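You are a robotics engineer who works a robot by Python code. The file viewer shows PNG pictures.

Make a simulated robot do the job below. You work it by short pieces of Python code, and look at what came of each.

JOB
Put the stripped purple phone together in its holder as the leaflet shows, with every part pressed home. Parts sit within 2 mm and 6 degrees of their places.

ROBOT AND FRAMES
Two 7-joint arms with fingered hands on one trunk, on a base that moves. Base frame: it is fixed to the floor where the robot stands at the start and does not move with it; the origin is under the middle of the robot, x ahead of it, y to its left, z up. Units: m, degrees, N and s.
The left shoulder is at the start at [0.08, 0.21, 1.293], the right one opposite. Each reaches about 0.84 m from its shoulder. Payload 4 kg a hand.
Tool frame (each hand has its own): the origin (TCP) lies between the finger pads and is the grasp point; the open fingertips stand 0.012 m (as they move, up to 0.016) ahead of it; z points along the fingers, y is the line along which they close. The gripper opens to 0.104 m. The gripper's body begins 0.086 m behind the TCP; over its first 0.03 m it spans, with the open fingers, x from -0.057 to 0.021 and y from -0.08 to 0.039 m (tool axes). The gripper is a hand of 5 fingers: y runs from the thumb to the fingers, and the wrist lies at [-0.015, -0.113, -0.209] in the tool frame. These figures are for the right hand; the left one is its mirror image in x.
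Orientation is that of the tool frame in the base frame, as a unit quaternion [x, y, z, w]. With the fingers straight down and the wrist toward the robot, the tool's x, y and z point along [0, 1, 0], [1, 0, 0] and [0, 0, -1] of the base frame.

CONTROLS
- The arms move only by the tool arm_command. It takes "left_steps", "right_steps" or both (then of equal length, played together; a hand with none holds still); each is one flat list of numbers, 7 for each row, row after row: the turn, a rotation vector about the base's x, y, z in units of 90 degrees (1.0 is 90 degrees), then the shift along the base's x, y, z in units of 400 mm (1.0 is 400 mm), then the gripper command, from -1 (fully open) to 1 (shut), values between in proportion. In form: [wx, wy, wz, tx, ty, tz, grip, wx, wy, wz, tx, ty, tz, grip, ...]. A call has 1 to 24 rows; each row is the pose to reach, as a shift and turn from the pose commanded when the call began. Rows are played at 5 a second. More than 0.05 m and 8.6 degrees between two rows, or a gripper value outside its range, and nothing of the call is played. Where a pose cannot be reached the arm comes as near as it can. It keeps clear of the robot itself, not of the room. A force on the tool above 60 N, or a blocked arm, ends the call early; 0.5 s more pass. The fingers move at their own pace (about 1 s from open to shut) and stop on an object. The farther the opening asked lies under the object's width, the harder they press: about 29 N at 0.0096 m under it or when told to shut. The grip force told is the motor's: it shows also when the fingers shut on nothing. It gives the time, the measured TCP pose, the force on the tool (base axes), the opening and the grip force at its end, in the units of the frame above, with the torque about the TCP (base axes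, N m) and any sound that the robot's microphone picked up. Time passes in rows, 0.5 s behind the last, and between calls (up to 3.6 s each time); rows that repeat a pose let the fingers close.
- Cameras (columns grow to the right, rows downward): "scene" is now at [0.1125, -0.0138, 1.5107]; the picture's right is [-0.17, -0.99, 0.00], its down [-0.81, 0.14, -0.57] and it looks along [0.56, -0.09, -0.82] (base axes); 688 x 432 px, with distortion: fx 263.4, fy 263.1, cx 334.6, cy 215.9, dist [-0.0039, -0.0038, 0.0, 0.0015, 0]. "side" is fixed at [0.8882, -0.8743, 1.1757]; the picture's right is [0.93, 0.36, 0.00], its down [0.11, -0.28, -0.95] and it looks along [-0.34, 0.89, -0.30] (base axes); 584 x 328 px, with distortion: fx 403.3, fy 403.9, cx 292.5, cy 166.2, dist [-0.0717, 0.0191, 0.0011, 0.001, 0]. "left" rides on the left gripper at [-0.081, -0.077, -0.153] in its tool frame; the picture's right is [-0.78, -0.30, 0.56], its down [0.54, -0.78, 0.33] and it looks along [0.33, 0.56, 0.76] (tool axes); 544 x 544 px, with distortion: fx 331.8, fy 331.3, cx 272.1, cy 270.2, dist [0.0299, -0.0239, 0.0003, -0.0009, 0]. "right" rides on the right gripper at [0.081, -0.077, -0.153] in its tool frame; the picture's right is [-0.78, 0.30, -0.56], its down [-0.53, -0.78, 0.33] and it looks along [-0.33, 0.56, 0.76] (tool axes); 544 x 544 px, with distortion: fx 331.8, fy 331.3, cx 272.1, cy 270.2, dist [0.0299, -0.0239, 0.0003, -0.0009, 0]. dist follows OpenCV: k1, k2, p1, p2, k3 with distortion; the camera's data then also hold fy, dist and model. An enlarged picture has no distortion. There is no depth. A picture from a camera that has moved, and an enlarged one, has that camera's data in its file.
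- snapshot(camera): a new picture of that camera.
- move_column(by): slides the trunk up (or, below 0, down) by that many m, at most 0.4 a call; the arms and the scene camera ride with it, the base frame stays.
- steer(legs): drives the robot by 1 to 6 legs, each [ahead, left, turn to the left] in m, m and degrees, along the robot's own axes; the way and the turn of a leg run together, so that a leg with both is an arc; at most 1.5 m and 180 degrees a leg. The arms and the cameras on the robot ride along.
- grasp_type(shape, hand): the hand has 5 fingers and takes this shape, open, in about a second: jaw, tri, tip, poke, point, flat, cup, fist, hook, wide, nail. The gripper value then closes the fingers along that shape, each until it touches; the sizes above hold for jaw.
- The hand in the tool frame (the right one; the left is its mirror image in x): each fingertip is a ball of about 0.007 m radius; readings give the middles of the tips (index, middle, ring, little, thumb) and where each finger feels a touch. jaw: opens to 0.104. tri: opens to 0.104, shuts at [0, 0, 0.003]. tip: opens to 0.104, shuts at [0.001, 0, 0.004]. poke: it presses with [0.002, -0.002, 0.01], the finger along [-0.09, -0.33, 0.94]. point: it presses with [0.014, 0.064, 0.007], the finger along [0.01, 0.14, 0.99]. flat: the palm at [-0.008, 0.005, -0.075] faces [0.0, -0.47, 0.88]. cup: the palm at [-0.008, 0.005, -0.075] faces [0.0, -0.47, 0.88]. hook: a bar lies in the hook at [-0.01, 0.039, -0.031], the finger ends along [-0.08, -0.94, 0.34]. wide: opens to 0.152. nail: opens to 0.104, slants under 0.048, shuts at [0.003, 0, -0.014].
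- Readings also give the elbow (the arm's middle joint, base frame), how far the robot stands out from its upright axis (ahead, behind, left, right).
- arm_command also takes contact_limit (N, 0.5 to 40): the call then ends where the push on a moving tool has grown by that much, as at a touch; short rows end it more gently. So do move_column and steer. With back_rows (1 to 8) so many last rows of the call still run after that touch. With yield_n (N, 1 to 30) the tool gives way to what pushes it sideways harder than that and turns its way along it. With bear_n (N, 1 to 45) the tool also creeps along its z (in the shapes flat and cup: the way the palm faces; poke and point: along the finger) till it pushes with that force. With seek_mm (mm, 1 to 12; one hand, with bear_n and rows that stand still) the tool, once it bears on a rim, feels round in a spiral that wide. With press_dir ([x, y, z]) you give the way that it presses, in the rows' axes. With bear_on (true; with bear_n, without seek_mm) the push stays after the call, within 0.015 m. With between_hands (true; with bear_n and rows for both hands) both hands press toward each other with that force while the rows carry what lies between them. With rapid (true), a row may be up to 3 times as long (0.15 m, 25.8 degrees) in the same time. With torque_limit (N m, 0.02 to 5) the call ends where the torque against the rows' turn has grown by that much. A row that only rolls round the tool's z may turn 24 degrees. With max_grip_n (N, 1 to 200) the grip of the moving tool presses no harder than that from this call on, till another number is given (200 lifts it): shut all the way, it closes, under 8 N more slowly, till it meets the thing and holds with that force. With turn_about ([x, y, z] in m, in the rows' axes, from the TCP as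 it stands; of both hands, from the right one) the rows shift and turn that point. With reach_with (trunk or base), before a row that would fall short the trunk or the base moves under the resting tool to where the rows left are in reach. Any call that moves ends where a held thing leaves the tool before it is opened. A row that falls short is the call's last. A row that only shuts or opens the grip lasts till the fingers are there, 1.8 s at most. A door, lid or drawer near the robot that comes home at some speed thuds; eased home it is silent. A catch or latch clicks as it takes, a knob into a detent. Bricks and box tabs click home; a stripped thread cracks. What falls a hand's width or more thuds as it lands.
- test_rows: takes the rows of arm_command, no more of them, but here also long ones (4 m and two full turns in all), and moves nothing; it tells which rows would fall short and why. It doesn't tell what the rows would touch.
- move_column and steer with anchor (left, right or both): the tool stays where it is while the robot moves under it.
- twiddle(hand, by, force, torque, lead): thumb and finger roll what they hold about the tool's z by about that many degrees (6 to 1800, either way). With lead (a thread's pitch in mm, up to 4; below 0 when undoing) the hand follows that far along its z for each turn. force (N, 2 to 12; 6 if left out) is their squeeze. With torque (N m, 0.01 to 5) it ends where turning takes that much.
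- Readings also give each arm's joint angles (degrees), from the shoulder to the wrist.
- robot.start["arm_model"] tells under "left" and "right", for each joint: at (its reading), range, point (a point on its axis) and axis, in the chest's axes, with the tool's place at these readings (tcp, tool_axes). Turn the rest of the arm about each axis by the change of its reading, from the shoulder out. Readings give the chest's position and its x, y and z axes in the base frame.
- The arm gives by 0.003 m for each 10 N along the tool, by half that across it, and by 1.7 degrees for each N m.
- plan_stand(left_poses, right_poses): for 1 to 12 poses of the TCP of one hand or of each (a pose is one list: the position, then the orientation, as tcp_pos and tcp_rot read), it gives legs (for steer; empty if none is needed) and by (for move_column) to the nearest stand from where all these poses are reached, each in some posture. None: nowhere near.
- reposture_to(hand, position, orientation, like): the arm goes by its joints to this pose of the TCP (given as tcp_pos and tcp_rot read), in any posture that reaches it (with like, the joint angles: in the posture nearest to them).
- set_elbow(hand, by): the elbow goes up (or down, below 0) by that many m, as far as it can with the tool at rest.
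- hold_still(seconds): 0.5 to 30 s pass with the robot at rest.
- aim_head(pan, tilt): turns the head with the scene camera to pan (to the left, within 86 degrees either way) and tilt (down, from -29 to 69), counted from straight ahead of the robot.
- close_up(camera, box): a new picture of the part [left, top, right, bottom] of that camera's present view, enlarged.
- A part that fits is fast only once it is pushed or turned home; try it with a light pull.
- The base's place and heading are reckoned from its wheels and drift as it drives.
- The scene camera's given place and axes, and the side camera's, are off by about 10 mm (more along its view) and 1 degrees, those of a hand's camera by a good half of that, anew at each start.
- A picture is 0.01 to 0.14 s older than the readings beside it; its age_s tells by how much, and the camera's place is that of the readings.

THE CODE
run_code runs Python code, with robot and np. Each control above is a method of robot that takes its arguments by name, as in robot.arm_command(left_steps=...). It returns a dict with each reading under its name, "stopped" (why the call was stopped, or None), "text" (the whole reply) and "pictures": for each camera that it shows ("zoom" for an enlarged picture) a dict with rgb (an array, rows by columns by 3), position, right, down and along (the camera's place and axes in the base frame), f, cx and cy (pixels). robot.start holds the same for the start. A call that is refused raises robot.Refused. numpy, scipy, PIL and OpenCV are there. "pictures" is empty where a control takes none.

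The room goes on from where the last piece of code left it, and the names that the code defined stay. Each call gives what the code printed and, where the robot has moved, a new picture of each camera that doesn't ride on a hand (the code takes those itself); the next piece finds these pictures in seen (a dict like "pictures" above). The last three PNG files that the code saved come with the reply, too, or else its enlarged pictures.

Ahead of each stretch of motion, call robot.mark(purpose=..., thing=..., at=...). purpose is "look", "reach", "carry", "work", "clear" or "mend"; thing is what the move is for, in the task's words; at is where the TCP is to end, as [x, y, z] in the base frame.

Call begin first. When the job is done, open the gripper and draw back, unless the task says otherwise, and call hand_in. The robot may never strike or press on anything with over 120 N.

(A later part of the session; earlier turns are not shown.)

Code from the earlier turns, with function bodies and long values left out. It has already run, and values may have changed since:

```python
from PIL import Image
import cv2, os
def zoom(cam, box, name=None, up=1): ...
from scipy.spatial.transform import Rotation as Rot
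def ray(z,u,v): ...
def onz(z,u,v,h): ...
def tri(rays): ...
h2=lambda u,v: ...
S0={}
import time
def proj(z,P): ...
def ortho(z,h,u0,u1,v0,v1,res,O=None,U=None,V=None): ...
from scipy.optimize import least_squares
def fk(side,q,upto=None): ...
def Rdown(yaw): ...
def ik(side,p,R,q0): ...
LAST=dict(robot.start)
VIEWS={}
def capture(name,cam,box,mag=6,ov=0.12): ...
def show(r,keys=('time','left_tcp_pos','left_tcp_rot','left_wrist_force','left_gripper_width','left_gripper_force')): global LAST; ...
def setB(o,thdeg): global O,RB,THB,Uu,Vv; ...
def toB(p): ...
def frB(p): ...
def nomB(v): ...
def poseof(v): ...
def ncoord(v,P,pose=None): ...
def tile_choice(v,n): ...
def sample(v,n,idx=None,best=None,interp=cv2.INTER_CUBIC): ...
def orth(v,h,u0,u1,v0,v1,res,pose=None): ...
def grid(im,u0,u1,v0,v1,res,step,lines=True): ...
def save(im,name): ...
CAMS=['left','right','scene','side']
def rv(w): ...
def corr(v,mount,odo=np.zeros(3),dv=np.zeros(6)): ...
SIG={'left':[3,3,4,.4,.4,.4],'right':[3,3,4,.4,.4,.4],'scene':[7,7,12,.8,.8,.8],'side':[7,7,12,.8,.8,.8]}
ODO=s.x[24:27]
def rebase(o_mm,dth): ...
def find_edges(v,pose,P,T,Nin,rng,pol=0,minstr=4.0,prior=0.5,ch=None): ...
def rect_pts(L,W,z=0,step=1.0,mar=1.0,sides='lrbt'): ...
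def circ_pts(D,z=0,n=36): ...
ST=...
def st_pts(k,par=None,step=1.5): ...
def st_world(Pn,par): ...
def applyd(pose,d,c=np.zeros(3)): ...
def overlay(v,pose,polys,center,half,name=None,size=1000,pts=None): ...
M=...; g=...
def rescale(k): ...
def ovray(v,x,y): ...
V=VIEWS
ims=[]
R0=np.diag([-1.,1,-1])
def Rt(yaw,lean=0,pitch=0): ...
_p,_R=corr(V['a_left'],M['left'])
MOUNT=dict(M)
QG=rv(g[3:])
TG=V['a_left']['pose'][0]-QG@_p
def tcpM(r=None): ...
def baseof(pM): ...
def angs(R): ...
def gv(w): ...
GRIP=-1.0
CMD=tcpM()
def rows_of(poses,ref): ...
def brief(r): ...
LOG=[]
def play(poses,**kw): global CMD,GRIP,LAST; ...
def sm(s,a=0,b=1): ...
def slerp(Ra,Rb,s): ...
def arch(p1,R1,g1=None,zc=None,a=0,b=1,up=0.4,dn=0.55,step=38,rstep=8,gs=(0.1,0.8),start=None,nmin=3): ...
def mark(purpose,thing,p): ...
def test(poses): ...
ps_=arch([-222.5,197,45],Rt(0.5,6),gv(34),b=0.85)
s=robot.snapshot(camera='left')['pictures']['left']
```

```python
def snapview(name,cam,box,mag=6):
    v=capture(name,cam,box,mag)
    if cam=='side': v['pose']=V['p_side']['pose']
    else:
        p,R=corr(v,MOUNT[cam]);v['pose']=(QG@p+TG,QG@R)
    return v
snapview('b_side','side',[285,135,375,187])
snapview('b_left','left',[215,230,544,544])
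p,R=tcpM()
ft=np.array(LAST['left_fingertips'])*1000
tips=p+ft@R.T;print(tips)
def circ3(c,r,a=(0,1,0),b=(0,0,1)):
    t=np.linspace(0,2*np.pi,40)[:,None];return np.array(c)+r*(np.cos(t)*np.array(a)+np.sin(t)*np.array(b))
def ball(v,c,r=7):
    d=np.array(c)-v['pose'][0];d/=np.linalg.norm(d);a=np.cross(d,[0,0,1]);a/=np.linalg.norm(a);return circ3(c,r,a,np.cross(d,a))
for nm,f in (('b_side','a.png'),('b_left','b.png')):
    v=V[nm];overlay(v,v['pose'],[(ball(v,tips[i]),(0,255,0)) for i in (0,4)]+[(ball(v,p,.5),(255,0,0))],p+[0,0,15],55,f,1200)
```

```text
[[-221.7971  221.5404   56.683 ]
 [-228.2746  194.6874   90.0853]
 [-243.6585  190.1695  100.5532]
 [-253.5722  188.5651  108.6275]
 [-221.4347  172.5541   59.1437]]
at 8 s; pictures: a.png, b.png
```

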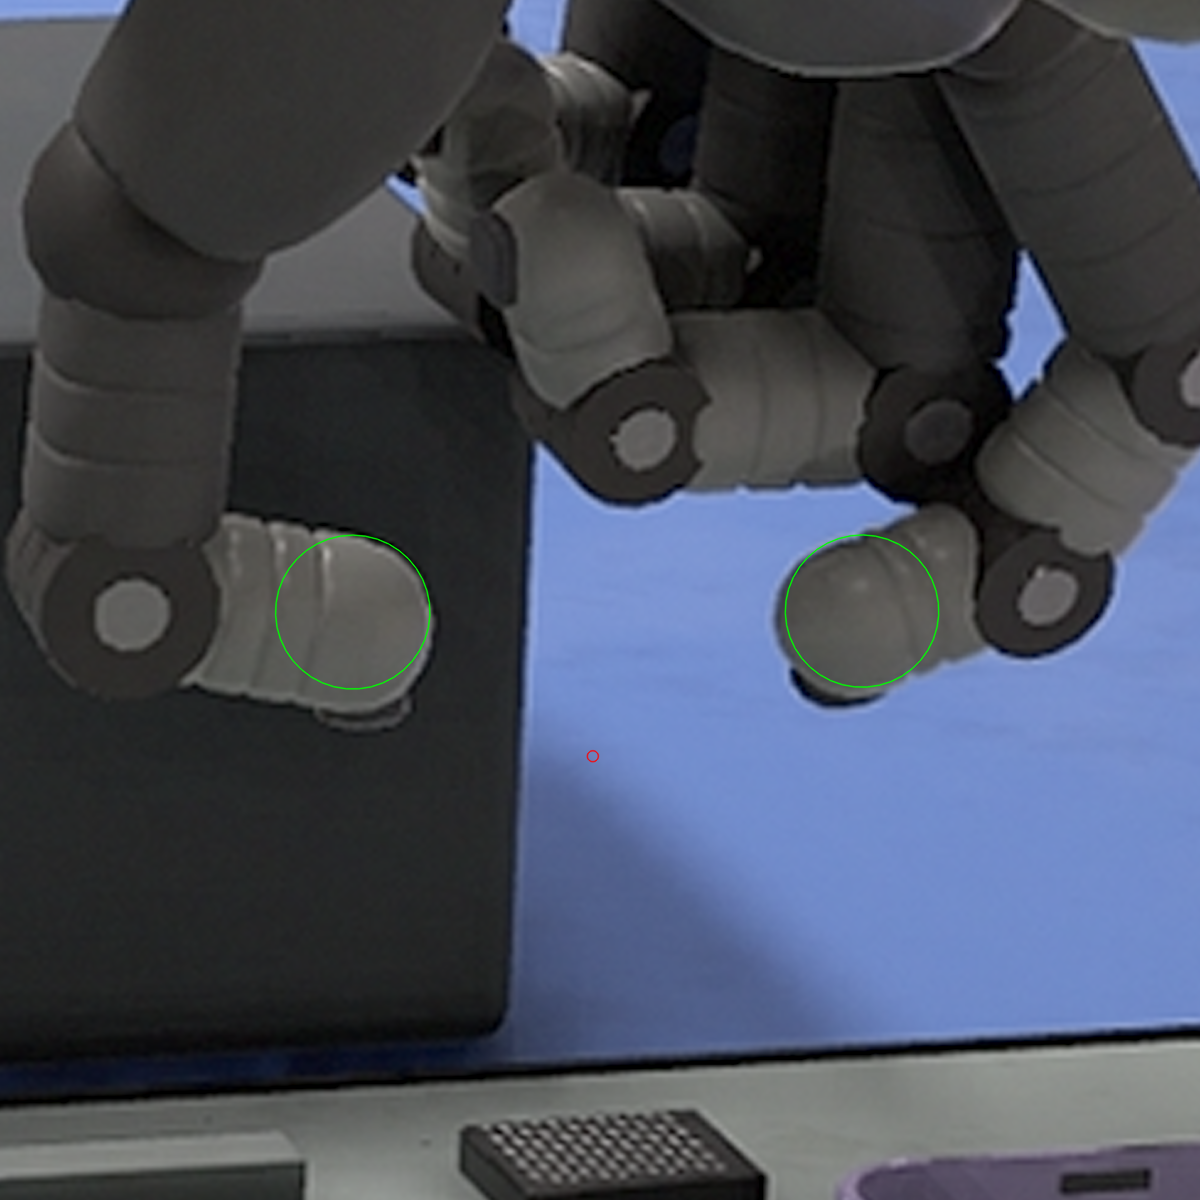

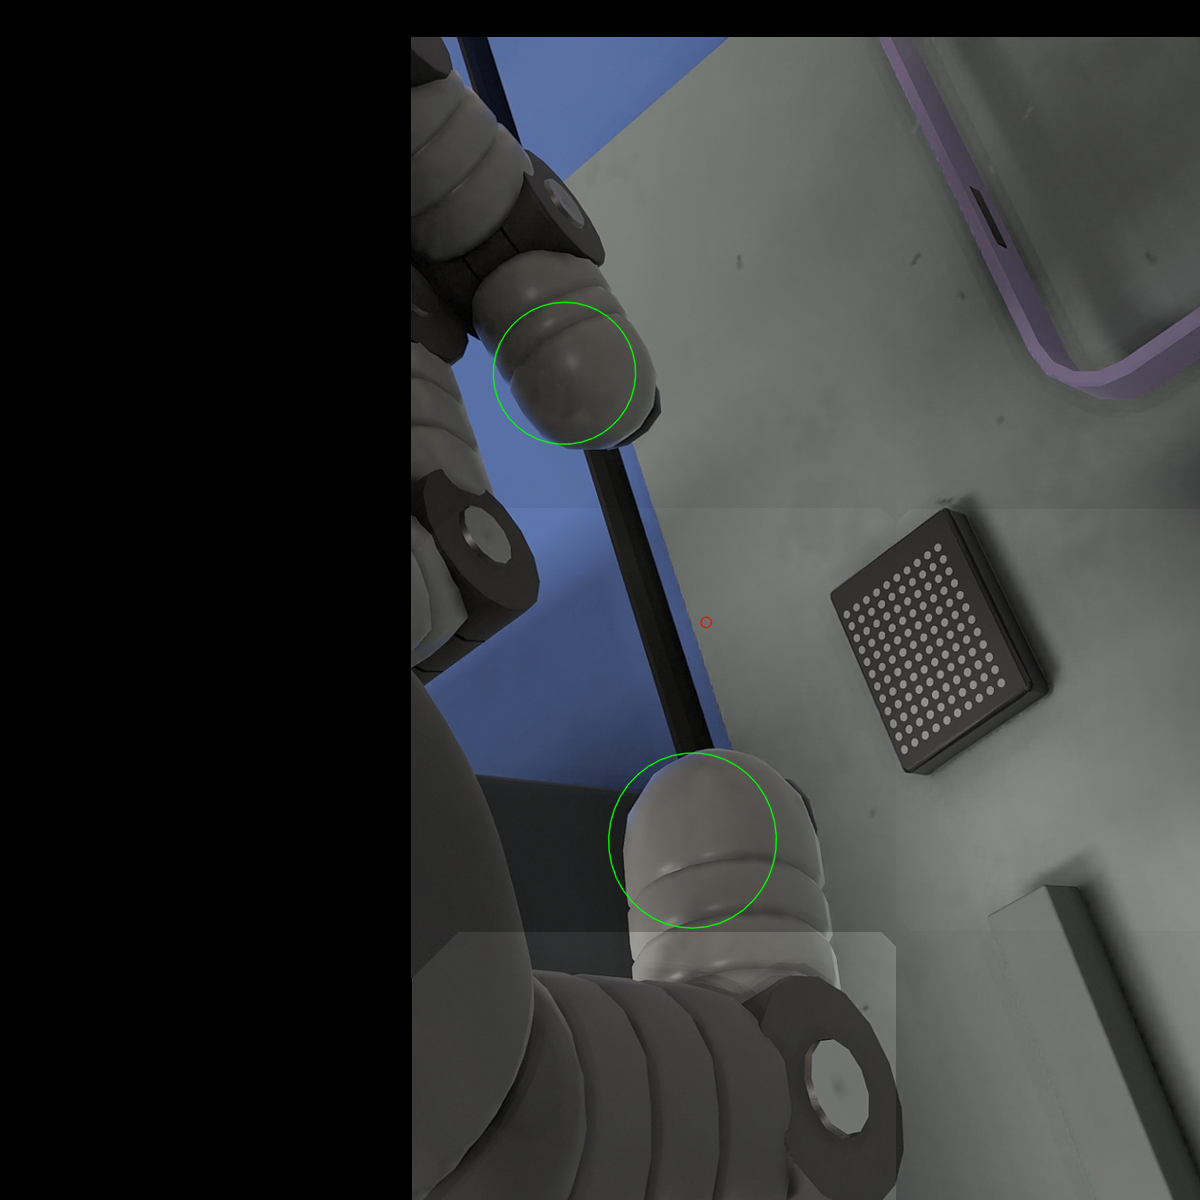

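```python
import copy
def bR(x): return rv([0,0,x[3]])@rv([x[4],0,0])@rv([0,x[5],0])
# body: x=[u,v,ztop,yaw,rx,ry,L,W,H]; feats: list of (kind, opts)
def body_feats(b,pose):
    """returns list of (A,B,T,N,pol,ch): local point = A + B*[L,W,H]"""
    x=np.array(b['x'],float);L,W,H=x[6:9];cam=bR(x).T@(pose[0]-x[:3]);out=[]
    for kind,o in b['feats']:
        pol=o.get('pol',0);ch=o.get('ch');st=o.get('step',max(0.6,max(L,W)/40));mar=o.get('mar',1.2)
        if kind in('top','sil'):
            for s_ in o.get('sides','lrbt'):
                P,T,N=rect_pts(L,W,0,st,mar,s_);B=P/[L,W,1]
                front=(-N[0])@(cam-P[0])>0
                if kind=='sil' and front:
                    if o.get('nobot'): continue
                    B[:,2]=-1
                out.append((np.zeros_like(B),B,T,N,pol,ch))
        elif kind=='rect':
            P,T,N=rect_pts(o['L'],o['W'],0,o.get('step',0.6),o.get('mar',0.6),o.get('sides','lrbt'));P=P+o['c'];out.append((P,0*P,T,N,pol,ch))
        elif kind=='circ':
            P,T,N=circ_pts(o['D'],0,o.get('n',32));P=P+o.get('c',[0,0,0]);out.append((P,0*P,T,N,pol,ch))
        elif kind=='disc':
            P,T,N=circ_pts(1,0,o.get('n',40));B=P.copy();B[:,1]=0;A=P*0
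            out.append((A,P,T,N,pol,ch))
    return out
def bworld(x,A,B): return (A+B*x[6:9])@bR(x).T+x[:3]
def bwire(b):
    x=np.array(b['x'],float);c=np.array([[-.5,-.5,0],[.5,-.5,0],[.5,.5,0],[-.5,.5,0],[-.5,-.5,0]]);out=[]
    if any(k=='disc' for k,o in b['feats']):
        P=circ_pts(1,0,60)[0];c=np.vstack([P,P[:1]])
    out.append((bworld(x,0,c),(0,255,0)))
    if x[8]>0: out.append((bworld(x,0,c+[0,0,-1]),(0,200,255)))
    for kind,o in b['feats']:
        if kind=='rect': out.append((bworld(x,np.array([[-.5,-.5,0],[.5,-.5,0],[.5,.5,0],[-.5,.5,0],[-.5,-.5,0]])*[o['L'],o['W'],0]+o['c'],0*x[6:9]),(255,255,0)))
        if kind=='circ':
            P=circ_pts(o['D'],0,40)[0]+o.get('c',[0,0,0]);out.append((bworld(x,np.vstack([P,P[:1]]),0*x[6:9]),(255,255,0)))
    return out
def occluded(v,pose,P):
    m=np.zeros(len(P),bool)
    for c,r_ in v.get('occ',[]):
        d=P-pose[0];l=np.linalg.norm(d,axis=1);d=d/l[:,None];t=(c-pose[0])@d.T
        m|=(np.linalg.norm(pose[0]+d*t[:,None]-c,axis=1)<r_)&(t<l+r_*0.3)
    return m
PN=['u','v','z','yaw','rx','ry','L','W','H']
def fit(bodies,views,freeviews=(),rngs=(1.0,0.5,0.3),minstr=4,vsig=(3,3,3,.5,.5,.5),verbose=True,sig=0.6):
    """bodies: list of dicts with x, feats, free (dict name->prior sigma)"""
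    idx=[(b,PN.index(n),sg) for b in bodies for n,sg in b.get('free',{}).items()]
    xp=np.array([b['x'][i] for b,i,sg in idx],float);sgp=np.array([sg for b,i,sg in idx],float)
    base={v['name']:v['pose'] for v in freeviews}
    x=np.r_[xp,np.zeros(6*len(freeviews))];n=len(idx)
    def setx(x):
        for (b,i,sg),a in zip(idx,x[:n]): b['x'][i]=float(a)
        for j,v in enumerate(freeviews):
            d=x[n+6*j:n+6*j+6];p,R=base[v['name']];v['pose']=(p+d[:3],rv(d[3:])@R)
    for rng in rngs:
        E=[]
        for v in views:
            v['obs']=[]
            for b in bodies:
                if 'only' in b and v['name'] not in b['only']: continue
                bx=np.array(b['x'],float);R=bR(bx);acc=[]
                for A,B,T,N,pol,ch in body_feats(b,v['pose']):
                    P=bworld(bx,A,B)
                    if (tile_choice(v,ncoord(v,P))[1]>4).sum()<2: continue
                    nn,m,ok,st=find_edges(v,v['pose'],P,T@R.T,N@R.T,rng,pol,minstr,ch=ch)
                    ok&=~occluded(v,v['pose'],P)
                    if ok.any(): acc.append((A[ok],B[ok],nn[ok],m[ok]))
                if acc: E.append((v,b)+tuple(np.concatenate(a) for a in zip(*acc)));v['obs'].append(E[-1][4])
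        def res(x,raw=False):
            setx(x)
            r=[np.sum((ncoord(v,bworld(np.array(b['x']),A,B))-nn)*m,1)*v['tiles'][0]['f'] for v,b,A,B,nn,m in E]
            if raw: return r
            r=np.concatenate(r)/sig;r=np.sign(r)*np.sqrt(np.log1p(r*r))
            return np.r_[r,(x[:n]-xp)/sgp,x[n:]/np.tile(vsig,len(freeviews))]
        s=least_squares(res,x,max_nfev=30,x_scale='jac',diff_step=None);x=s.x;rr=res(x,True)
    sd=np.sqrt(np.diag(np.linalg.pinv(s.jac.T@s.jac)))
    if verbose:
        for b in bodies:
            if b.get('free'): print(b.get('name','').ljust(8),np.round(b['x'],2),'sd',np.round([sd[j] for j,(bb,i,sg) in enumerate(idx) if bb is b],2),' '.join('%s:%d/%.2f'%(v['name'],(abs(r)<1).sum(),np.median(abs(r))) for (v,bb,*_),r in zip(E,rr) if bb is b))
        for j,v in enumerate(freeviews):
            r=np.concatenate([r for (vv,*_),r in zip(E,rr) if vv is v]);print('view',v['name'],np.round(x[n+6*j:n+6*j+6],2),'sd',np.round(sd[n+6*j:n+6*j+6],2),'inl %d/%d med %.2f'%((abs(r)<1).sum(),len(r),np.median(abs(r))))
    return s
def sheet(bodies,views,half,name,size=450,center=None,obs=False,cols=3):
    ims=[]
    for v in views:
        im=overlay(v,v['pose'],sum([bwire(b) for b in bodies],[]),bodies[0]['x'][:3] if center is None else center,half,None,size,np.concatenate(v['obs']) if obs and v.get('obs') else None)
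        cv2.putText(im,v['name'],(4,14),0,0.5,(255,255,0));ims.append(im)
    cols=min(cols,len(ims))
    while len(ims)%cols: ims.append(ims[0]*0)
    save(np.vstack([np.hstack(ims[i:i+cols]) for i in range(0,len(ims),cols)]),name)
def mk(name,x,feats,**free): return dict(name=name,x=[float(a) for a in x],feats=feats,free=free)
PED={}
for k,(u0,u1,v0,v1,z) in dict(pA=(-228.5,-220.5,129.5,170.4,7),pB=(-179.2,-171.1,129.5,170.4,7),pC=(-108.7,-100.4,165,173.6,9),pD=(-108.7,-100.4,127,135.5,9),pE=(-52.4,-44.4,166,174.3,9),pF=(-52.4,-44.4,127,135.5,9),pG=(14,32,136.5,162.4,7),pH=(-229.2,-214.9,63.3,73.8,7),pI=(-164,-150,59.8,77.6,7),pJ=(-227,-217,10.5,17.8,7),pK=(216.7,227.2,64,72,7),pL=(45.5,53,217,267,7)).items():
    PED[k]=mk(k,[(u0+u1)/2*1.004,(v0+v1)/2*1.004,z,0,0,0,u1-u0,v1-v0,z],[('top',{})],u=3,v=3,z=2,L=1,W=1)
OLD=[V[n] for n in ('p_left','a_left','p_right','p_scene','a_scene','p_side')]
for b in PED.values(): fit([b],OLD,rngs=(1.5,0.8,0.4),minstr=2)
box=(-260,260,-75,295,0.35)
im=orth(V['p_left'],7,*box)
for b in PED.values():
    P=bwire(b)[0][0];p0=V['p_left']['pose'][0];P=p0+(P-p0)*((7-p0[2])/(P[:,2:3]-p0[2]))
    cv2.polylines(im,[np.round(np.stack([(P[:,0]+260)/.35,(295-P[:,1])/.35],1)*16).astype(np.int32)],False,(0,255,0),1,cv2.LINE_AA,4)
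save(grid(im,*box,20,False),'a.png')
```

```text
pA       [-224.66  150.2     6.58    0.      0.      0.      7.73   40.69    7.  ] sd [0.01 0.05 0.03 0.03 0.08] p_left:87/0.06 a_left:2/1.35 p_scene:88/0.18 a_scene:9/0.48 p_side:85/0.14
pB       [-175.43  150.09    6.49    0.      0.      0.      7.72   40.55    7.  ] sd [0.01 0.03 0.02 0.03 0.06] p_left:85/0.06 a_left:88/0.58 p_scene:84/0.23 a_scene:86/0.37 p_side:88/0.32
pC       [-104.73  169.98    9.32    0.      0.      0.      7.97    8.01    9.  ] sd [0.02 0.03 0.04 0.04 0.04] p_left:40/0.19 a_left:38/0.09 p_right:33/0.41 p_scene:40/0.15 a_scene:28/0.24 p_side:40/0.16
pD       [-104.77  131.03    9.34    0.      0.      0.      7.97    8.9     9.  ] sd [0.02 0.1  0.03 0.04 0.19] p_left:32/0.08 a_left:32/0.11 p_right:27/0.33 p_scene:32/0.13 a_scene:33/0.22 p_side:34/0.15
pE       [-48.75 169.94   9.38   0.     0.     0.     7.93   8.     9.  ] sd [0.02 0.03 0.03 0.04 0.04] p_left:40/0.13 a_left:36/0.13 p_right:33/0.27 p_scene:40/0.32 a_scene:40/0.13 p_side:40/0.13
pF       [-48.8  130.53   9.38   0.     0.     0.     7.9    9.85   9.  ] sd [0.02 0.07 0.03 0.04 0.14] p_left:34/0.13 a_left:23/0.17 p_right:31/0.23 p_scene:34/0.15 a_scene:35/0.19 p_side:40/0.10
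pG       [ 22.94 149.91   6.7    0.     0.     0.    17.9   26.31   7.  ] sd [0.01 0.02 0.02 0.02 0.03] p_left:122/0.15 a_left:110/0.35 p_right:120/0.21 p_scene:115/0.15 a_scene:95/0.16 p_side:122/0.07
pH       [-222.03   68.06    6.49    0.      0.      0.     14.16   11.26    7.  ] sd [0.02 0.02 0.04 0.04 0.03] p_left:70/0.20 a_left:39/0.38 p_scene:69/0.21 a_scene:3/0.83 p_side:70/0.19
pI       [-157.13   67.98    6.65    0.      0.      0.     14.13   18.38    7.  ] sd [0.02 0.02 0.03 0.03 0.03] p_left:91/0.13 a_left:10/0.81 p_scene:89/0.29 a_scene:90/0.10 p_side:91/0.17
pJ       [-222.09   13.12    6.36    0.      0.      0.     10.55    8.23    7.  ] sd [0.02 0.01 0.04 0.04 0.03] p_left:48/0.11 a_left:38/0.26 p_scene:48/0.33 p_side:47/0.30
pK       [222.8   67.97   6.71   0.     0.     0.     9.46   9.6    7.  ] sd [0.03 0.03 0.03 0.06 0.05] p_right:50/0.20 p_scene:50/0.05 a_scene:47/0.27 p_side:50/0.13
pL       [ 48.01 241.99   7.86   0.     0.     0.     7.86  49.93   7.  ] sd [0.01 0.04 0.03 0.02 0.07] p_left:84/0.09 a_left:88/0.13 p_right:86/0.21 p_scene:85/0.08 a_scene:74/0.18
at 8 s; pictures: a.png
```

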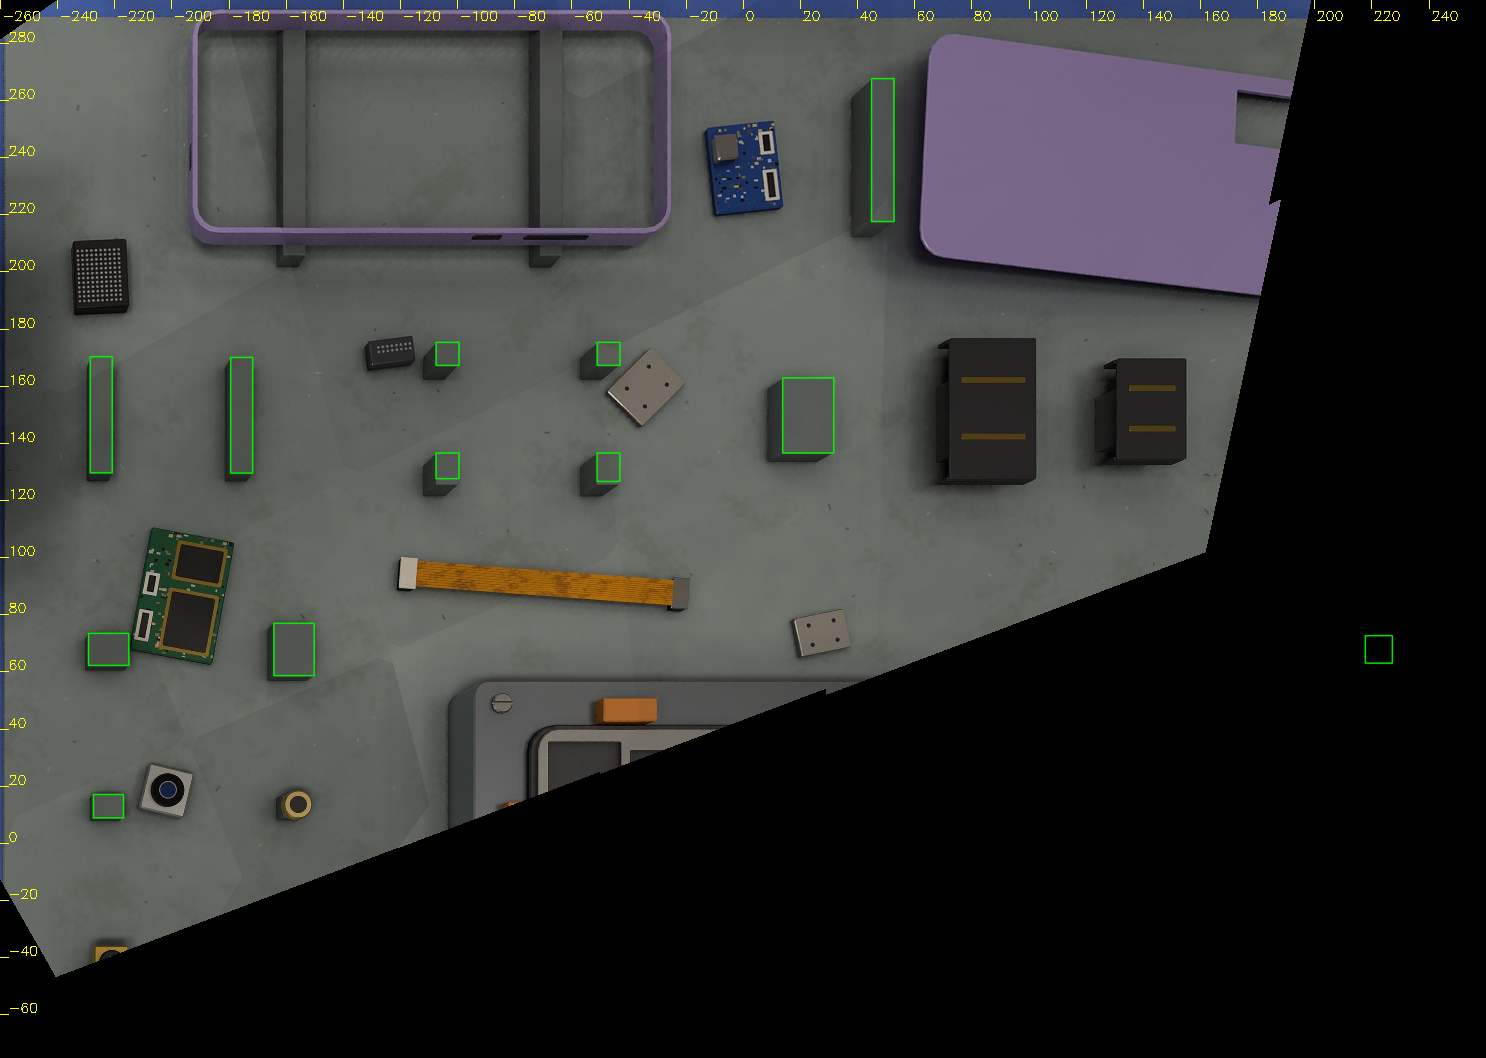

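```python
FR=dict(u=3,v=3,z=2,yaw=5,L=1,W=1,H=1)
PART={}
PART['speaker']=mk('speaker',[-225,198.2,4.3,91,0,0,24,19,4.6],[('sil',dict(pol=-1))],**FR)
PART['ear']=mk('ear',[-124.2,171.3,3.4,-83,0,0,9,16,3.7],[('sil',dict(pol=-1))],**FR)
PART['main']=mk('main',[-197,85.8,0.9,-9,0,0,30,44,1.2],[('sil',dict(pol=1,ch=[-1,0.7,-0.7]))],**FR)
PART['sub']=mk('sub',[-1.5,234.5,0.9,5,0,0,24,31,1.2],[('sil',dict(pol=1,ch=[-0.7,-0.7,1]))],**FR)
PART['shB']=mk('shB',[-29.8,162.8,1.2,-46,0,0,18,21,1.5],[('top',dict(pol=1,ch=[1.5,-1.2,0]))],u=3,v=3,z=1,yaw=5,L=2,W=2)
PART['shS']=mk('shS',[32.5,75.5,1.2,11,0,0,17,13.5,1.5],[('top',dict(pol=1,ch=[1.5,-1.2,0]))],u=3,v=3,z=1,yaw=5,L=2,W=2)
for k,b in PART.items(): fit([b],OLD,rngs=(2.5,1.5,0.8,0.4),minstr=2)
ims=[]
for k,b in PART.items():
    sheet([b],[V['p_left'],V['p_side']],max(b['x'][6:8])*0.75,'t.png',380,cols=1);ims.append(np.array(Image.open('t.png')))
save(np.hstack(ims[:3]),'a.png');save(np.hstack(ims[3:]),'b.png')
```

```text
speaker  [-224.21  201.11    4.35   92.53    0.      0.     23.28   18.74    4.49] sd [0.01 0.03 0.05 0.12 0.07 0.04 0.08] p_left:116/0.15 a_left:50/0.48 p_scene:126/0.20 a_scene:72/0.34 p_side:126/0.19
ear      [-123.37  171.7     7.12  -83.39    0.      0.      3.98   16.27    7.01] sd [0.09 0.06 0.18 0.26 0.12 0.19 0.21] p_left:45/0.27 a_left:39/0.25 p_right:23/0.45 p_scene:38/0.47 a_scene:35/0.42 p_side:29/0.40
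main     [-195.52   85.6     1.54  -10.43    0.      0.     29.92   42.03    1.52] sd [0.02 0.03 0.07 0.06 0.03 0.06 0.09] p_left:90/0.12 a_left:4/0.73 p_scene:112/0.16 a_scene:74/0.27 p_side:89/0.67
sub      [  2.34 235.43   1.88   6.55   0.     0.    17.38  26.28   1.63] sd [0.01 0.05 0.04 0.11 0.03 0.1  0.06] p_left:63/0.38 a_left:60/0.23 p_right:66/0.22 p_scene:85/0.12 a_scene:94/0.35 p_side:75/0.15
shB      [-30.03 162.77   1.35 -44.95   0.     0.    17.5   21.7    1.5 ] sd [0.01 0.01 0.02 0.08 0.02 0.03] p_left:118/0.14 a_left:118/0.23 p_right:118/0.21 p_scene:118/0.27 a_scene:118/0.18 p_side:111/0.49
shS      [32.44 75.51  1.44 11.73  0.    0.   17.61 13.47  1.5 ] sd [0.01 0.01 0.02 0.1  0.03 0.02] p_left:90/0.21 a_left:90/0.14 p_right:90/0.23 p_scene:90/0.16 a_scene:90/0.13 p_side:89/0.30
at 8 s; pictures: t.png, a.png, b.png
```

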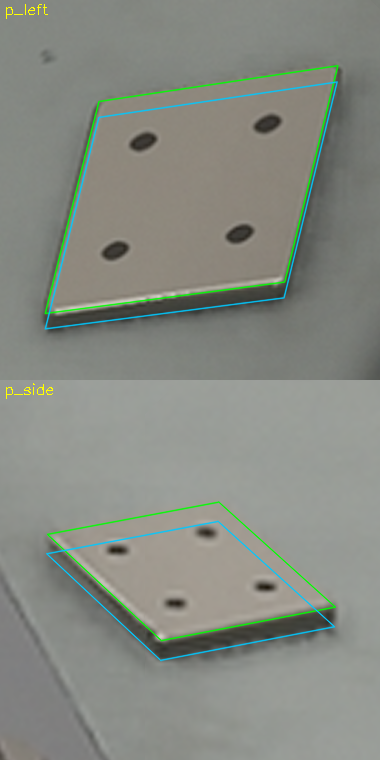

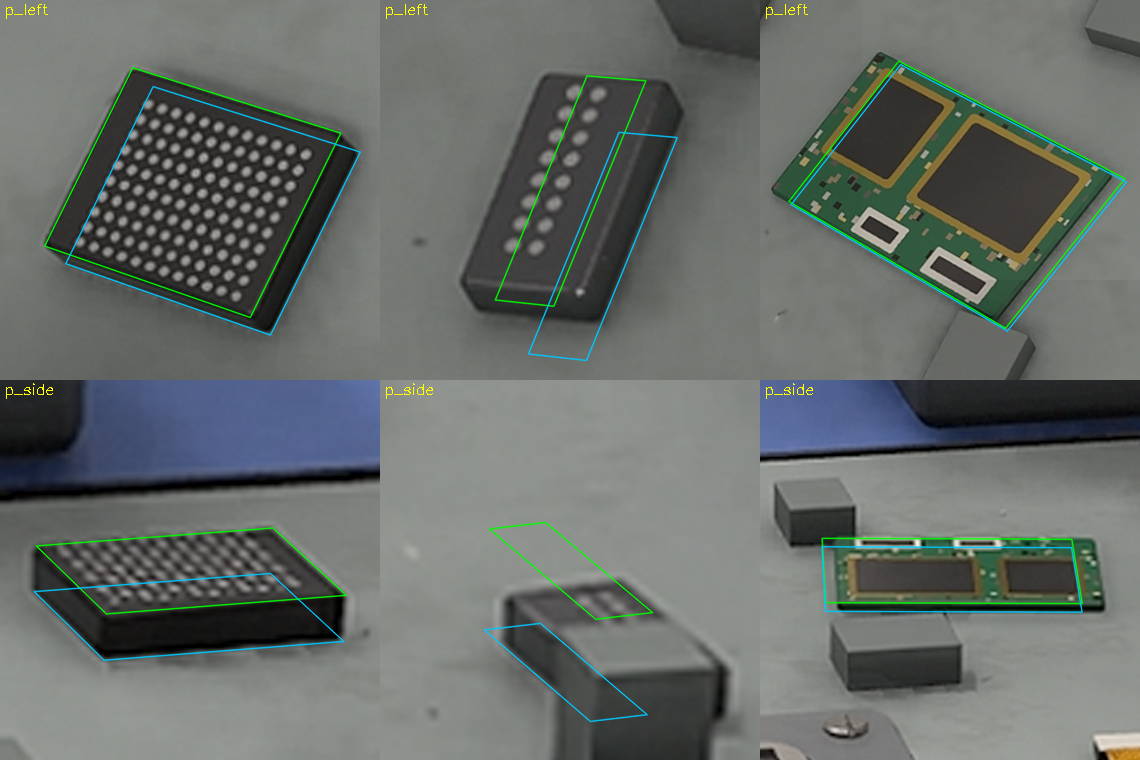

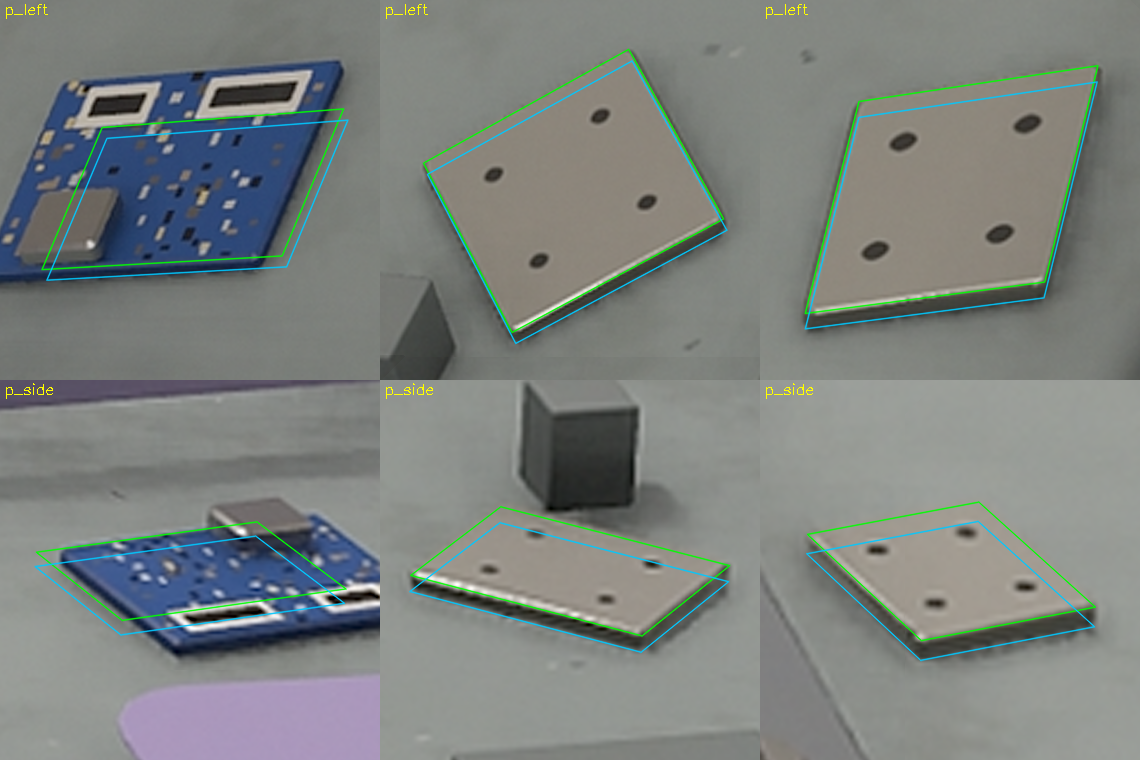

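```python
def refit(b,views,x=None,free2=None,**kw):
    if x is not None: b['x']=[float(a) for a in x]
    b['free']=dict(u=5,v=5,yaw=8);fit([b],views,rngs=(4,2.5,1.5),minstr=3,verbose=False,sig=3)
    b['free']=free2 or dict(u=3,v=3,z=.5,yaw=5,L=.3,W=.3,H=.3);fit([b],views,rngs=(0.8,0.5,0.3),minstr=2,**kw)
NS=[v for v in OLD if v['name']!='p_side']
refit(PART['ear'],NS,[-123.5,174.5,3.4,-83,0,0,8.8,15.8,3.5])
refit(PART['main'],[V['p_left'],V['p_scene'],V['p_side']],[-195.5,89,1.3,-10.4,0,0,29.9,43.9,1.3])
refit(PART['sub'],OLD,[3.5,240,1.3,6,0,0,23.9,30.9,1.3])
refit(PART['speaker'],[V['p_left'],V['p_scene'],V['p_side']],[-224.2,201.1,4.4,92.5,0,0,23.8,18.8,4.5])
ims=[]
for k in ('speaker','ear','main','sub'):
    b=PART[k];sheet([b],[V['p_left'],V['p_side']],max(b['x'][6:8])*0.75,'a.png',380,cols=1);ims.append(np.array(Image.open('a.png')))
save(np.hstack(ims),'a.png')
POCK={}
for k,x in ST.items():
    POCK[k]=mk('k_'+k,[x[0],x[1],21.8,0,0,0,x[4],x[5],0],[('disc',dict(pol=-1))] if k=='motor' else [('top',dict(pol=1 if k=='rim' else -1,mar=9 if k=='rim' else 1,step=1.5 if x[4]>50 else 0.8))])
for b in list(PED.values())+list(PART.values()): b['free']={}
fit(list(PED.values())+list(PART.values()),[V['b_left']],[V['b_left']],rngs=(2.5,1.5,0.7,0.3),minstr=2,sig=1.5)
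sheet([PART['speaker'],PED['pA'],PED['pB'],PART['ear'],PART['main']],[V['b_left']],90,'b.png',1200,center=[-180,160,0])
```

```text
ear      [-121.32  174.41    3.27  -82.95    0.      0.      8.81   15.82    3.26] sd [0.02 0.03 0.07 0.19 0.07 0.05 0.11] p_left:68/0.41 a_left:68/0.20 p_right:62/0.12 p_scene:68/0.08 a_scene:45/0.44
main     [-194.94   88.66    1.44  -10.49    0.      0.     29.96   43.91    1.45] sd [0.02 0.02 0.07 0.06 0.03 0.05 0.09] p_left:125/0.10 p_scene:127/0.16 p_side:118/0.50
sub      [  5.02 240.69   1.5    6.35   0.     0.    23.94  30.85   1.28] sd [0.01 0.02 0.04 0.06 0.03 0.05 0.05] p_left:129/0.14 a_left:130/0.20 p_right:127/0.22 p_scene:127/0.12 a_scene:126/0.15 p_side:112/0.43
speaker  [-224.23  201.2     4.33   92.6     0.      0.     23.5    18.75    4.38] sd [0.02 0.03 0.05 0.12 0.07 0.04 0.08] p_left:128/0.12 p_scene:128/0.22 p_side:128/0.18
view b_left [-0.73 -0.33  0.39  0.1   0.   -0.28] sd [0.17 0.19 0.07 0.06 0.05 0.02] inl 308/454 med 0.75
at 8 s; pictures: a.png, b.png
```

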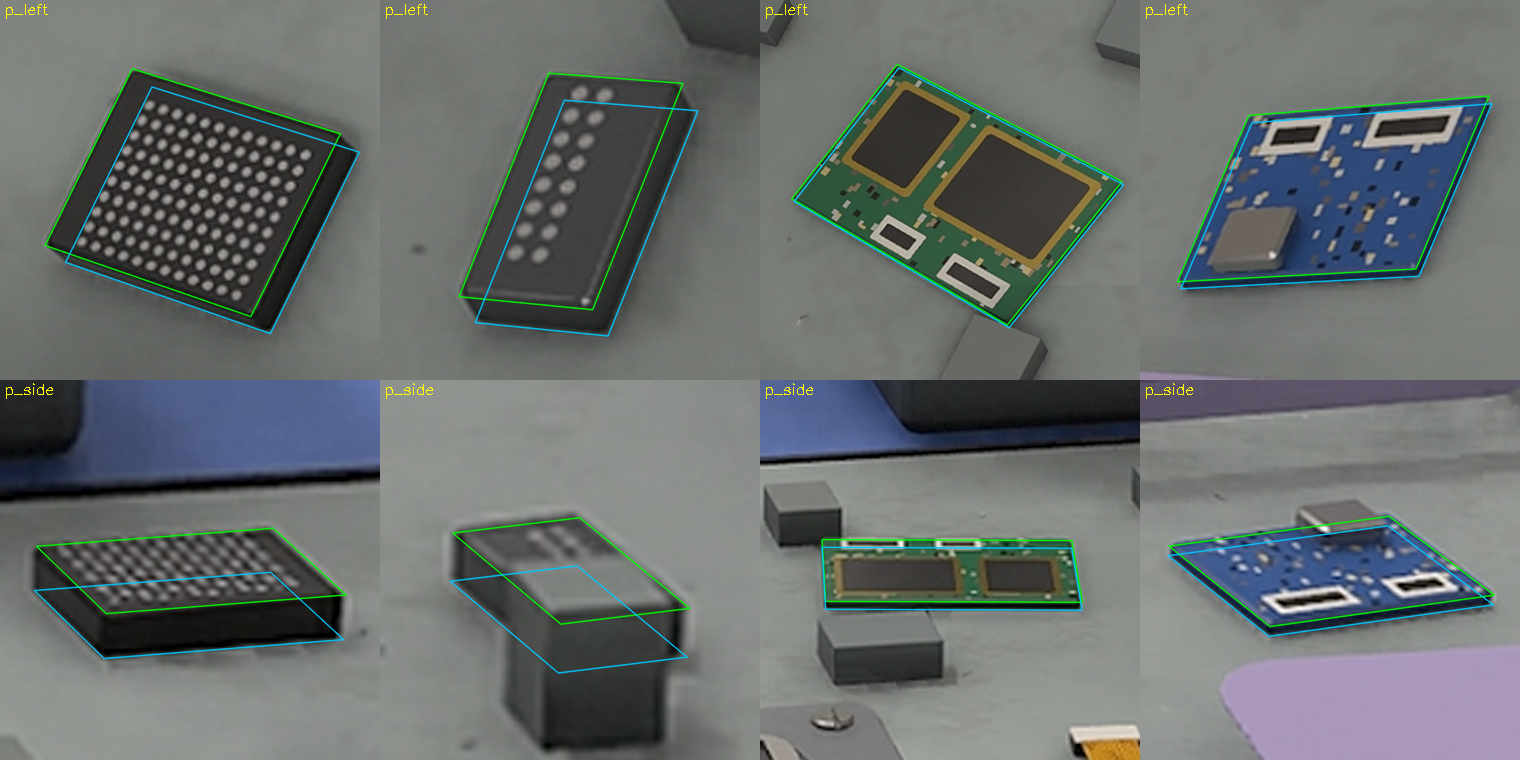

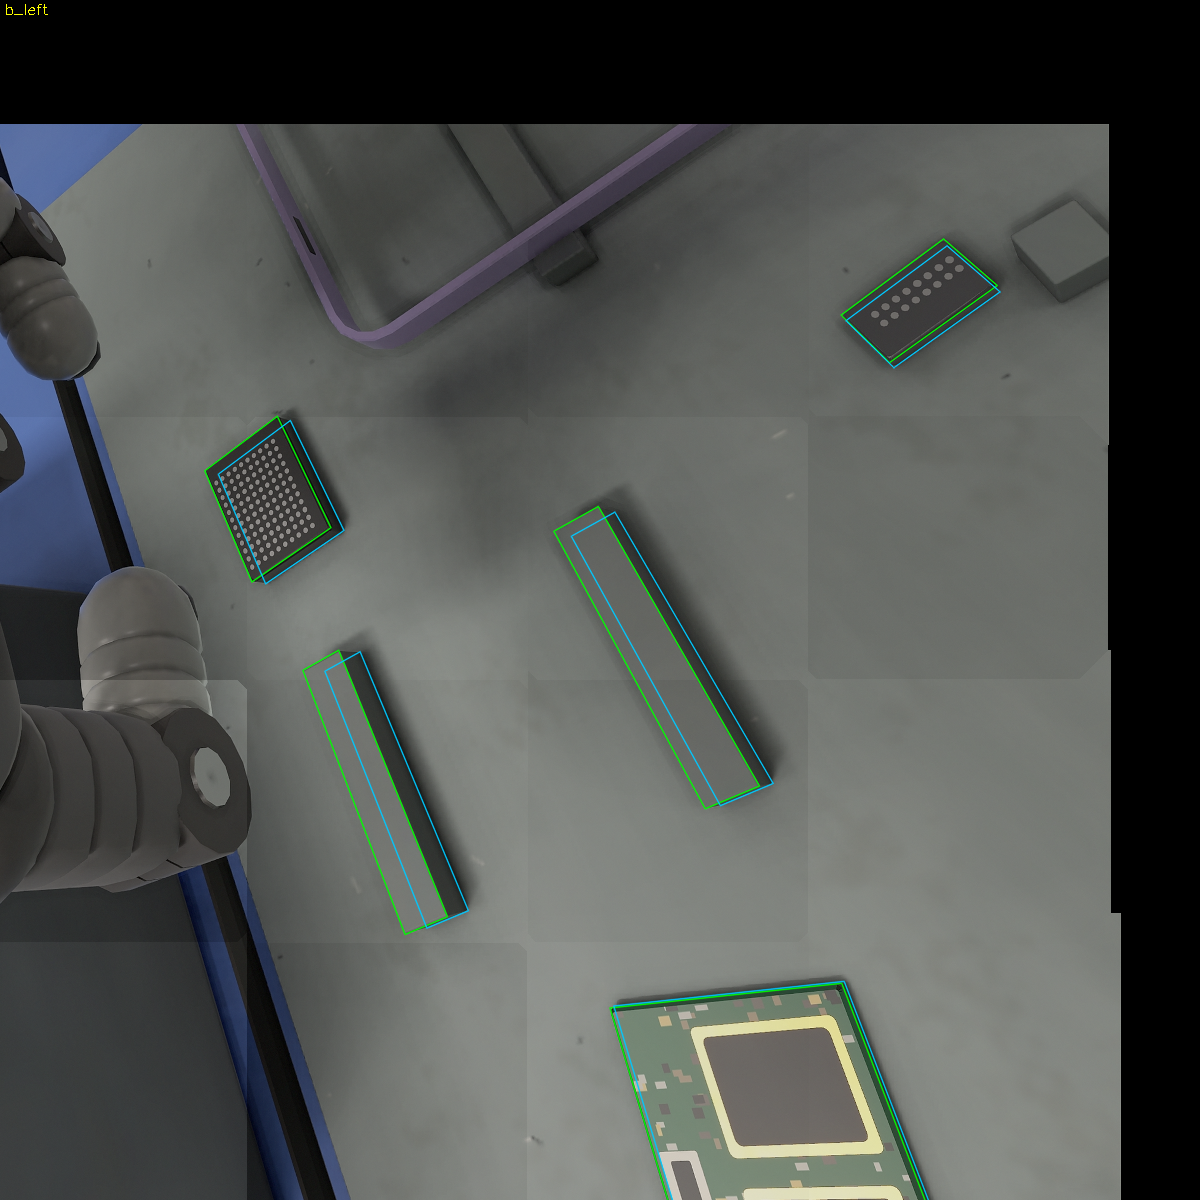

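```python
t0=time.time()
for b in PED.values(): b['free']=dict(u=1,v=1,z=1,L=.5,W=.5)
for k,b in PART.items(): b['free']=dict(u=1,v=1,z=.5,yaw=1,L=.3,W=.3)
for k,b in POCK.items(): b['free']={} if k in('rim',) else dict(u=.2,v=.2,L=.2,W=.2)
ALLV=OLD+[V['b_left']]
s=fit(list(PED.values())+list(PART.values())+list(POCK.values()),ALLV,ALLV,rngs=(0.4,),minstr=2.5,vsig=(1,1,1,.1,.1,.1))
print(time.time()-t0)
for n in ('a_side','a_side2','b_side'): V[n]['pose']=V['p_side']['pose']
```

```text
pA       [-224.65  150.1     6.35    0.      0.      0.      7.73   40.55    7.  ] sd [0.04 0.04 0.06 0.02 0.04] p_left:87/0.06 a_left:3/0.56 p_scene:88/0.15 a_scene:9/0.57 p_side:86/0.10 b_left:60/0.21
pB       [-175.48  150.06    6.42    0.      0.      0.      7.76   40.55    7.  ] sd [0.03 0.04 0.05 0.01 0.03] p_left:87/0.10 a_left:88/0.06 p_scene:82/0.14 a_scene:88/0.15 p_side:88/0.10 b_left:69/0.20
pC       [-104.82  170.      9.17    0.      0.      0.      7.87    7.89    9.  ] sd [0.03 0.04 0.06 0.02 0.02] p_left:40/0.15 a_left:39/0.14 p_right:28/0.44 p_scene:40/0.11 a_scene:28/0.11 p_side:36/0.17 b_left:35/0.15
pD       [-104.81  130.99    9.23    0.      0.      0.      7.92    9.05    9.  ] sd [0.03 0.13 0.05 0.03 0.25] p_left:32/0.20 a_left:32/0.18 p_right:28/0.24 p_scene:31/0.14 a_scene:32/0.11 p_side:33/0.13
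pE       [-48.77 170.02   9.22   0.     0.     0.     7.9    8.01   9.  ] sd [0.03 0.04 0.06 0.04 0.04] p_left:40/0.11 a_left:35/0.21 p_right:37/0.19 p_scene:40/0.27 a_scene:40/0.13 p_side:40/0.11
pF       [-48.82 130.69   9.26   0.     0.     0.     7.86   9.64   9.  ] sd [0.03 0.1  0.05 0.03 0.19] p_left:36/0.22 a_left:23/0.20 p_right:32/0.29 p_scene:36/0.18 a_scene:36/0.11 p_side:39/0.12
pG       [ 22.95 150.     6.54   0.     0.     0.    17.85  26.33   7.  ] sd [0.02 0.03 0.04 0.02 0.03] p_left:122/0.12 a_left:103/0.26 p_right:121/0.18 p_scene:112/0.16 a_scene:95/0.10 p_side:122/0.09
pH       [-222.04   67.96    6.51    0.      0.      0.     14.18   11.14    7.  ] sd [0.04 0.03 0.05 0.04 0.03] p_left:70/0.13 a_left:38/0.09 p_scene:69/0.28 a_scene:2/1.10 p_side:69/0.11
pI       [-157.12   67.92    6.56    0.      0.      0.     14.12   18.38    7.  ] sd [0.03 0.03 0.04 0.03 0.03] p_left:91/0.10 a_left:13/0.38 p_scene:88/0.22 a_scene:88/0.18 p_side:90/0.16
pJ       [-222.09   12.99    6.52    0.      0.      0.     10.54    8.21    7.  ] sd [0.04 0.03 0.05 0.04 0.03] p_left:48/0.08 a_left:46/0.30 p_scene:48/0.36 p_side:47/0.16
pK       [222.82  68.04   6.59   0.     0.     0.     9.45   9.61   7.  ] sd [0.05 0.04 0.05 0.07 0.05] p_right:48/0.20 p_scene:48/0.18 a_scene:45/0.17 p_side:48/0.14
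pL       [ 47.99 242.08   7.74   0.     0.     0.     7.86  49.93   7.  ] sd [0.03 0.06 0.08 0.02 0.07] p_left:84/0.12 a_left:87/0.09 p_right:85/0.07 p_scene:85/0.05 a_scene:69/0.14
speaker  [-224.29  201.14    4.11   92.57    0.      0.     23.54   18.53    4.38] sd [0.05 0.05 0.07 0.06 0.02 0.02] p_left:128/0.38 a_left:64/0.08 p_scene:128/0.11 a_scene:73/0.08 p_side:128/0.19 b_left:128/0.16
ear      [-121.4   174.47    3.19  -82.8     0.      0.      8.77   15.82    3.26] sd [0.03 0.04 0.06 0.09 0.01 0.02] p_left:68/0.11 a_left:66/0.11 p_right:60/0.17 p_scene:68/0.08 a_scene:43/0.26 p_side:49/0.25 b_left:61/0.22
main     [-194.97   88.5     1.49  -10.53    0.      0.     30.01   43.86    1.45] sd [0.04 0.03 0.05 0.04 0.03 0.03] p_left:126/0.18 a_left:2/0.89 p_scene:127/0.11 a_scene:89/0.17 p_side:110/0.28 b_left:47/0.15
sub      [  5.   240.81   1.32   6.34   0.     0.    23.95  30.87   1.28] sd [0.03 0.05 0.07 0.06 0.02 0.03] p_left:129/0.13 a_left:129/0.12 p_right:127/0.19 p_scene:127/0.11 a_scene:130/0.21 p_side:114/0.34
shB      [-30.05 162.84   1.22 -44.95   0.     0.    17.51  21.69   1.5 ] sd [0.02 0.03 0.05 0.08 0.02 0.02] p_left:118/0.09 a_left:118/0.07 p_right:118/0.20 p_scene:118/0.25 a_scene:118/0.16 p_side:116/0.35
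shS      [32.44 75.55  1.36 11.73  0.    0.   17.59 13.46  1.5 ] sd [0.02 0.02 0.03 0.1  0.03 0.02] p_left:90/0.19 a_left:90/0.10 p_right:90/0.22 p_scene:90/0.18 a_scene:90/0.12 p_side:89/0.27
k_speaker [-64.99  22.52  21.8    0.     0.     0.    24.62  19.65   0.  ] sd [0.01 0.01 0.02 0.02] p_left:57/0.12 a_left:104/0.09 p_right:104/0.20 p_scene:104/0.07 a_scene:104/0.12 p_side:104/0.05
k_motor  [-64.98   6.01  21.8    0.     0.     0.    10.51  10.55   0.  ] sd [0.02 0.02 0.04 0.04] a_left:40/0.23 p_right:40/0.21 p_scene:40/0.10 a_scene:40/0.11 p_side:40/0.04
k_sub    [-65.   -16.5   21.8    0.     0.     0.    24.63  31.66   0.  ] sd [0.01 0.01 0.02 0.02] a_left:134/0.12 p_right:134/0.12 p_scene:134/0.15 a_scene:134/0.08 p_side:134/0.06
k_battery [-8.5   0.02 21.8   0.    0.    0.   82.61 58.68  0.  ] sd [0.01 0.01 0.02 0.01] p_left:8/0.31 a_left:184/0.10 p_right:184/0.20 p_scene:184/0.06 a_scene:184/0.12 p_side:184/0.05
k_cam3   [40.48 23.04 21.8   0.    0.    0.   10.62 10.65  0.  ] sd [0.02 0.02 0.03 0.03] a_left:44/0.12 p_right:44/0.18 p_scene:44/0.05 a_scene:44/0.11 p_side:44/0.10
k_cam2   [52.99 23.05 21.8   0.    0.    0.   12.62 12.67  0.  ] sd [0.02 0.01 0.03 0.02] a_left:56/0.14 p_right:56/0.25 p_scene:56/0.07 a_scene:56/0.13 p_side:56/0.10
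k_cam1   [69.45 23.07 21.8   0.    0.    0.   16.57 16.64  0.  ] sd [0.02 0.02 0.03 0.03] a_left:42/0.08 p_right:76/0.10 p_scene:76/0.05 a_scene:76/0.12 p_side:76/0.05
k_main   [ 50.95 -10.94  21.8    0.     0.     0.    30.58  44.63   0.  ] sd [0.02 0.01 0.02 0.02] a_left:81/0.03 p_right:180/0.10 p_scene:180/0.03 a_scene:180/0.10 p_side:180/0.07
k_front  [72.76 -0.95 21.8   0.    0.    0.    9.57  9.61  0.  ] sd [0.03 0.03 0.05 0.05] p_right:40/0.12 p_scene:40/0.03 a_scene:40/0.13 p_side:40/0.05
k_ear    [ 72.75 -19.96  21.8    0.     0.     0.     9.56  16.58   0.  ] sd [0.03 0.03 0.04 0.05] p_right:58/0.12 p_scene:58/0.02 a_scene:58/0.10 p_side:58/0.14
view p_left [-0.09 -0.19 -0.39  0.01 -0.04  0.04] sd [0.1  0.13 0.13 0.02 0.01 0.01] inl 1494/1512 med 0.13
view a_left [ 0.44 -0.17 -0.13  0.03  0.07  0.01] sd [0.1  0.11 0.05 0.02 0.02 0.01] inl 1861/1892 med 0.11
view p_right [ 0.06  0.1   0.08 -0.01  0.01 -0.  ] sd [0.1  0.11 0.1  0.02 0.01 0.01] inl 1956/1983 med 0.17
view p_scene [ 0.79 -0.58  0.05  0.03  0.04  0.04] sd [0.2  0.23 0.23 0.02 0.01 0.01] inl 2607/2620 med 0.10
view a_scene [-0.95  0.12  0.27 -0.01 -0.08 -0.01] sd [0.21 0.22 0.18 0.02 0.02 0.01] inl 2257/2291 med 0.13
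view p_side [ 0.31  0.17  0.57 -0.06 -0.02 -0.01] sd [0.15 0.14 0.16 0.02 0.01 0.01] inl 2484/2519 med 0.11
view b_left [-0.64 -0.01  0.06 -0.   -0.19  0.04] sd [0.13 0.14 0.07 0.04 0.04 0.01] inl 400/443 med 0.18
74.06628680229187
at 8 s; pictures: none, as the robot has not moved
```

```python
CALV=['p_left','a_left','p_right','p_scene','a_scene','p_side','b_left']
def calib(verbose=True,extra=None):
    global QG,TG,MOUNT,ODO,CALX
    def un(x): return {c:x[6*i:6*i+6] for i,c in enumerate(CAMS)},x[24:27],x[27:30],rv(x[30:33])
    def res(x,raw=False):
        M_,odo,tg,Q=un(x);r=[]
        for n in CALV:
            v=V[n];p,R=corr(v,M_[v['cam']],odo);p=Q@p+tg;R=Q@R
            dw=Rot.from_matrix(v['pose'][1]@R.T).as_rotvec(degrees=True)
            lever=R[:,2]*190 if v['cam'] in('left','right') else np.zeros(3)
            dp=v['pose'][0]-p+np.cross(np.radians(dw),lever)
            r.append(np.r_[dp,dw] if raw else np.r_[dp/(0.4 if v['cam']=='left' else 0.8),dw/0.1])
        if raw: return r
        return np.r_[np.concatenate(r),np.concatenate([M_[c]/SIG[c] for c in CAMS]),odo/[8,8,.6],x[30:32]/0.05,extra(M_,tg,Q) if extra else []]
    s=least_squares(res,np.zeros(33));MOUNT,ODO,TG,QG=un(s.x);CALX=s.x
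    sd=np.sqrt(np.diag(np.linalg.inv(s.jac.T@s.jac)))
    if verbose:
        print('left mount',np.round(MOUNT['left'],2),np.round(sd[:6],2),'TG',np.round(s.x[27:],2),np.round(sd[27:],2))
        for n,r in zip(CALV,res(s.x,True)):
            if verbose>1 or n in CALV[-4:]: print('  ',n.ljust(10),np.round(r,2))
_c=(baseof(CMD[0]),RB@QG.T@CMD[1])
calib(2)
CMD=(QG@toB(_c[0])+TG,QG@RB.T@_c[1]);print(CMD[0],tcpM()[0])
```

```text
left mount [0.85 0.97 4.3  0.08 0.08 0.4 ] [1.93 2.   2.3  0.09 0.08 0.12] TG [ 0.17  1.11  2.18  0.02 -0.01  0.02] [1.93 2.17 2.19 0.04 0.04 0.13]
   p_left     [-0.02  0.14 -0.12  0.03  0.05 -0.02]
   a_left     [ 0.36 -0.18 -0.09 -0.06  0.09  0.13]
   p_right    [-0.14  0.02  0.21 -0.01  0.02 -0.02]
   p_scene    [ 0.18 -0.58 -0.5   0.05 -0.04  0.03]
   a_scene    [-0.34  0.31  0.38 -0.08  0.01 -0.03]
   p_side     [-0.    0.11 -0.02  0.01 -0.    0.01]
   b_left     [-0.26  0.08  0.19  0.04 -0.14 -0.14]
[-221.8552  196.624    46.3871] [-223.7619  196.7807   44.509 ]
at 8 s; pictures: none, as the robot has not moved
```

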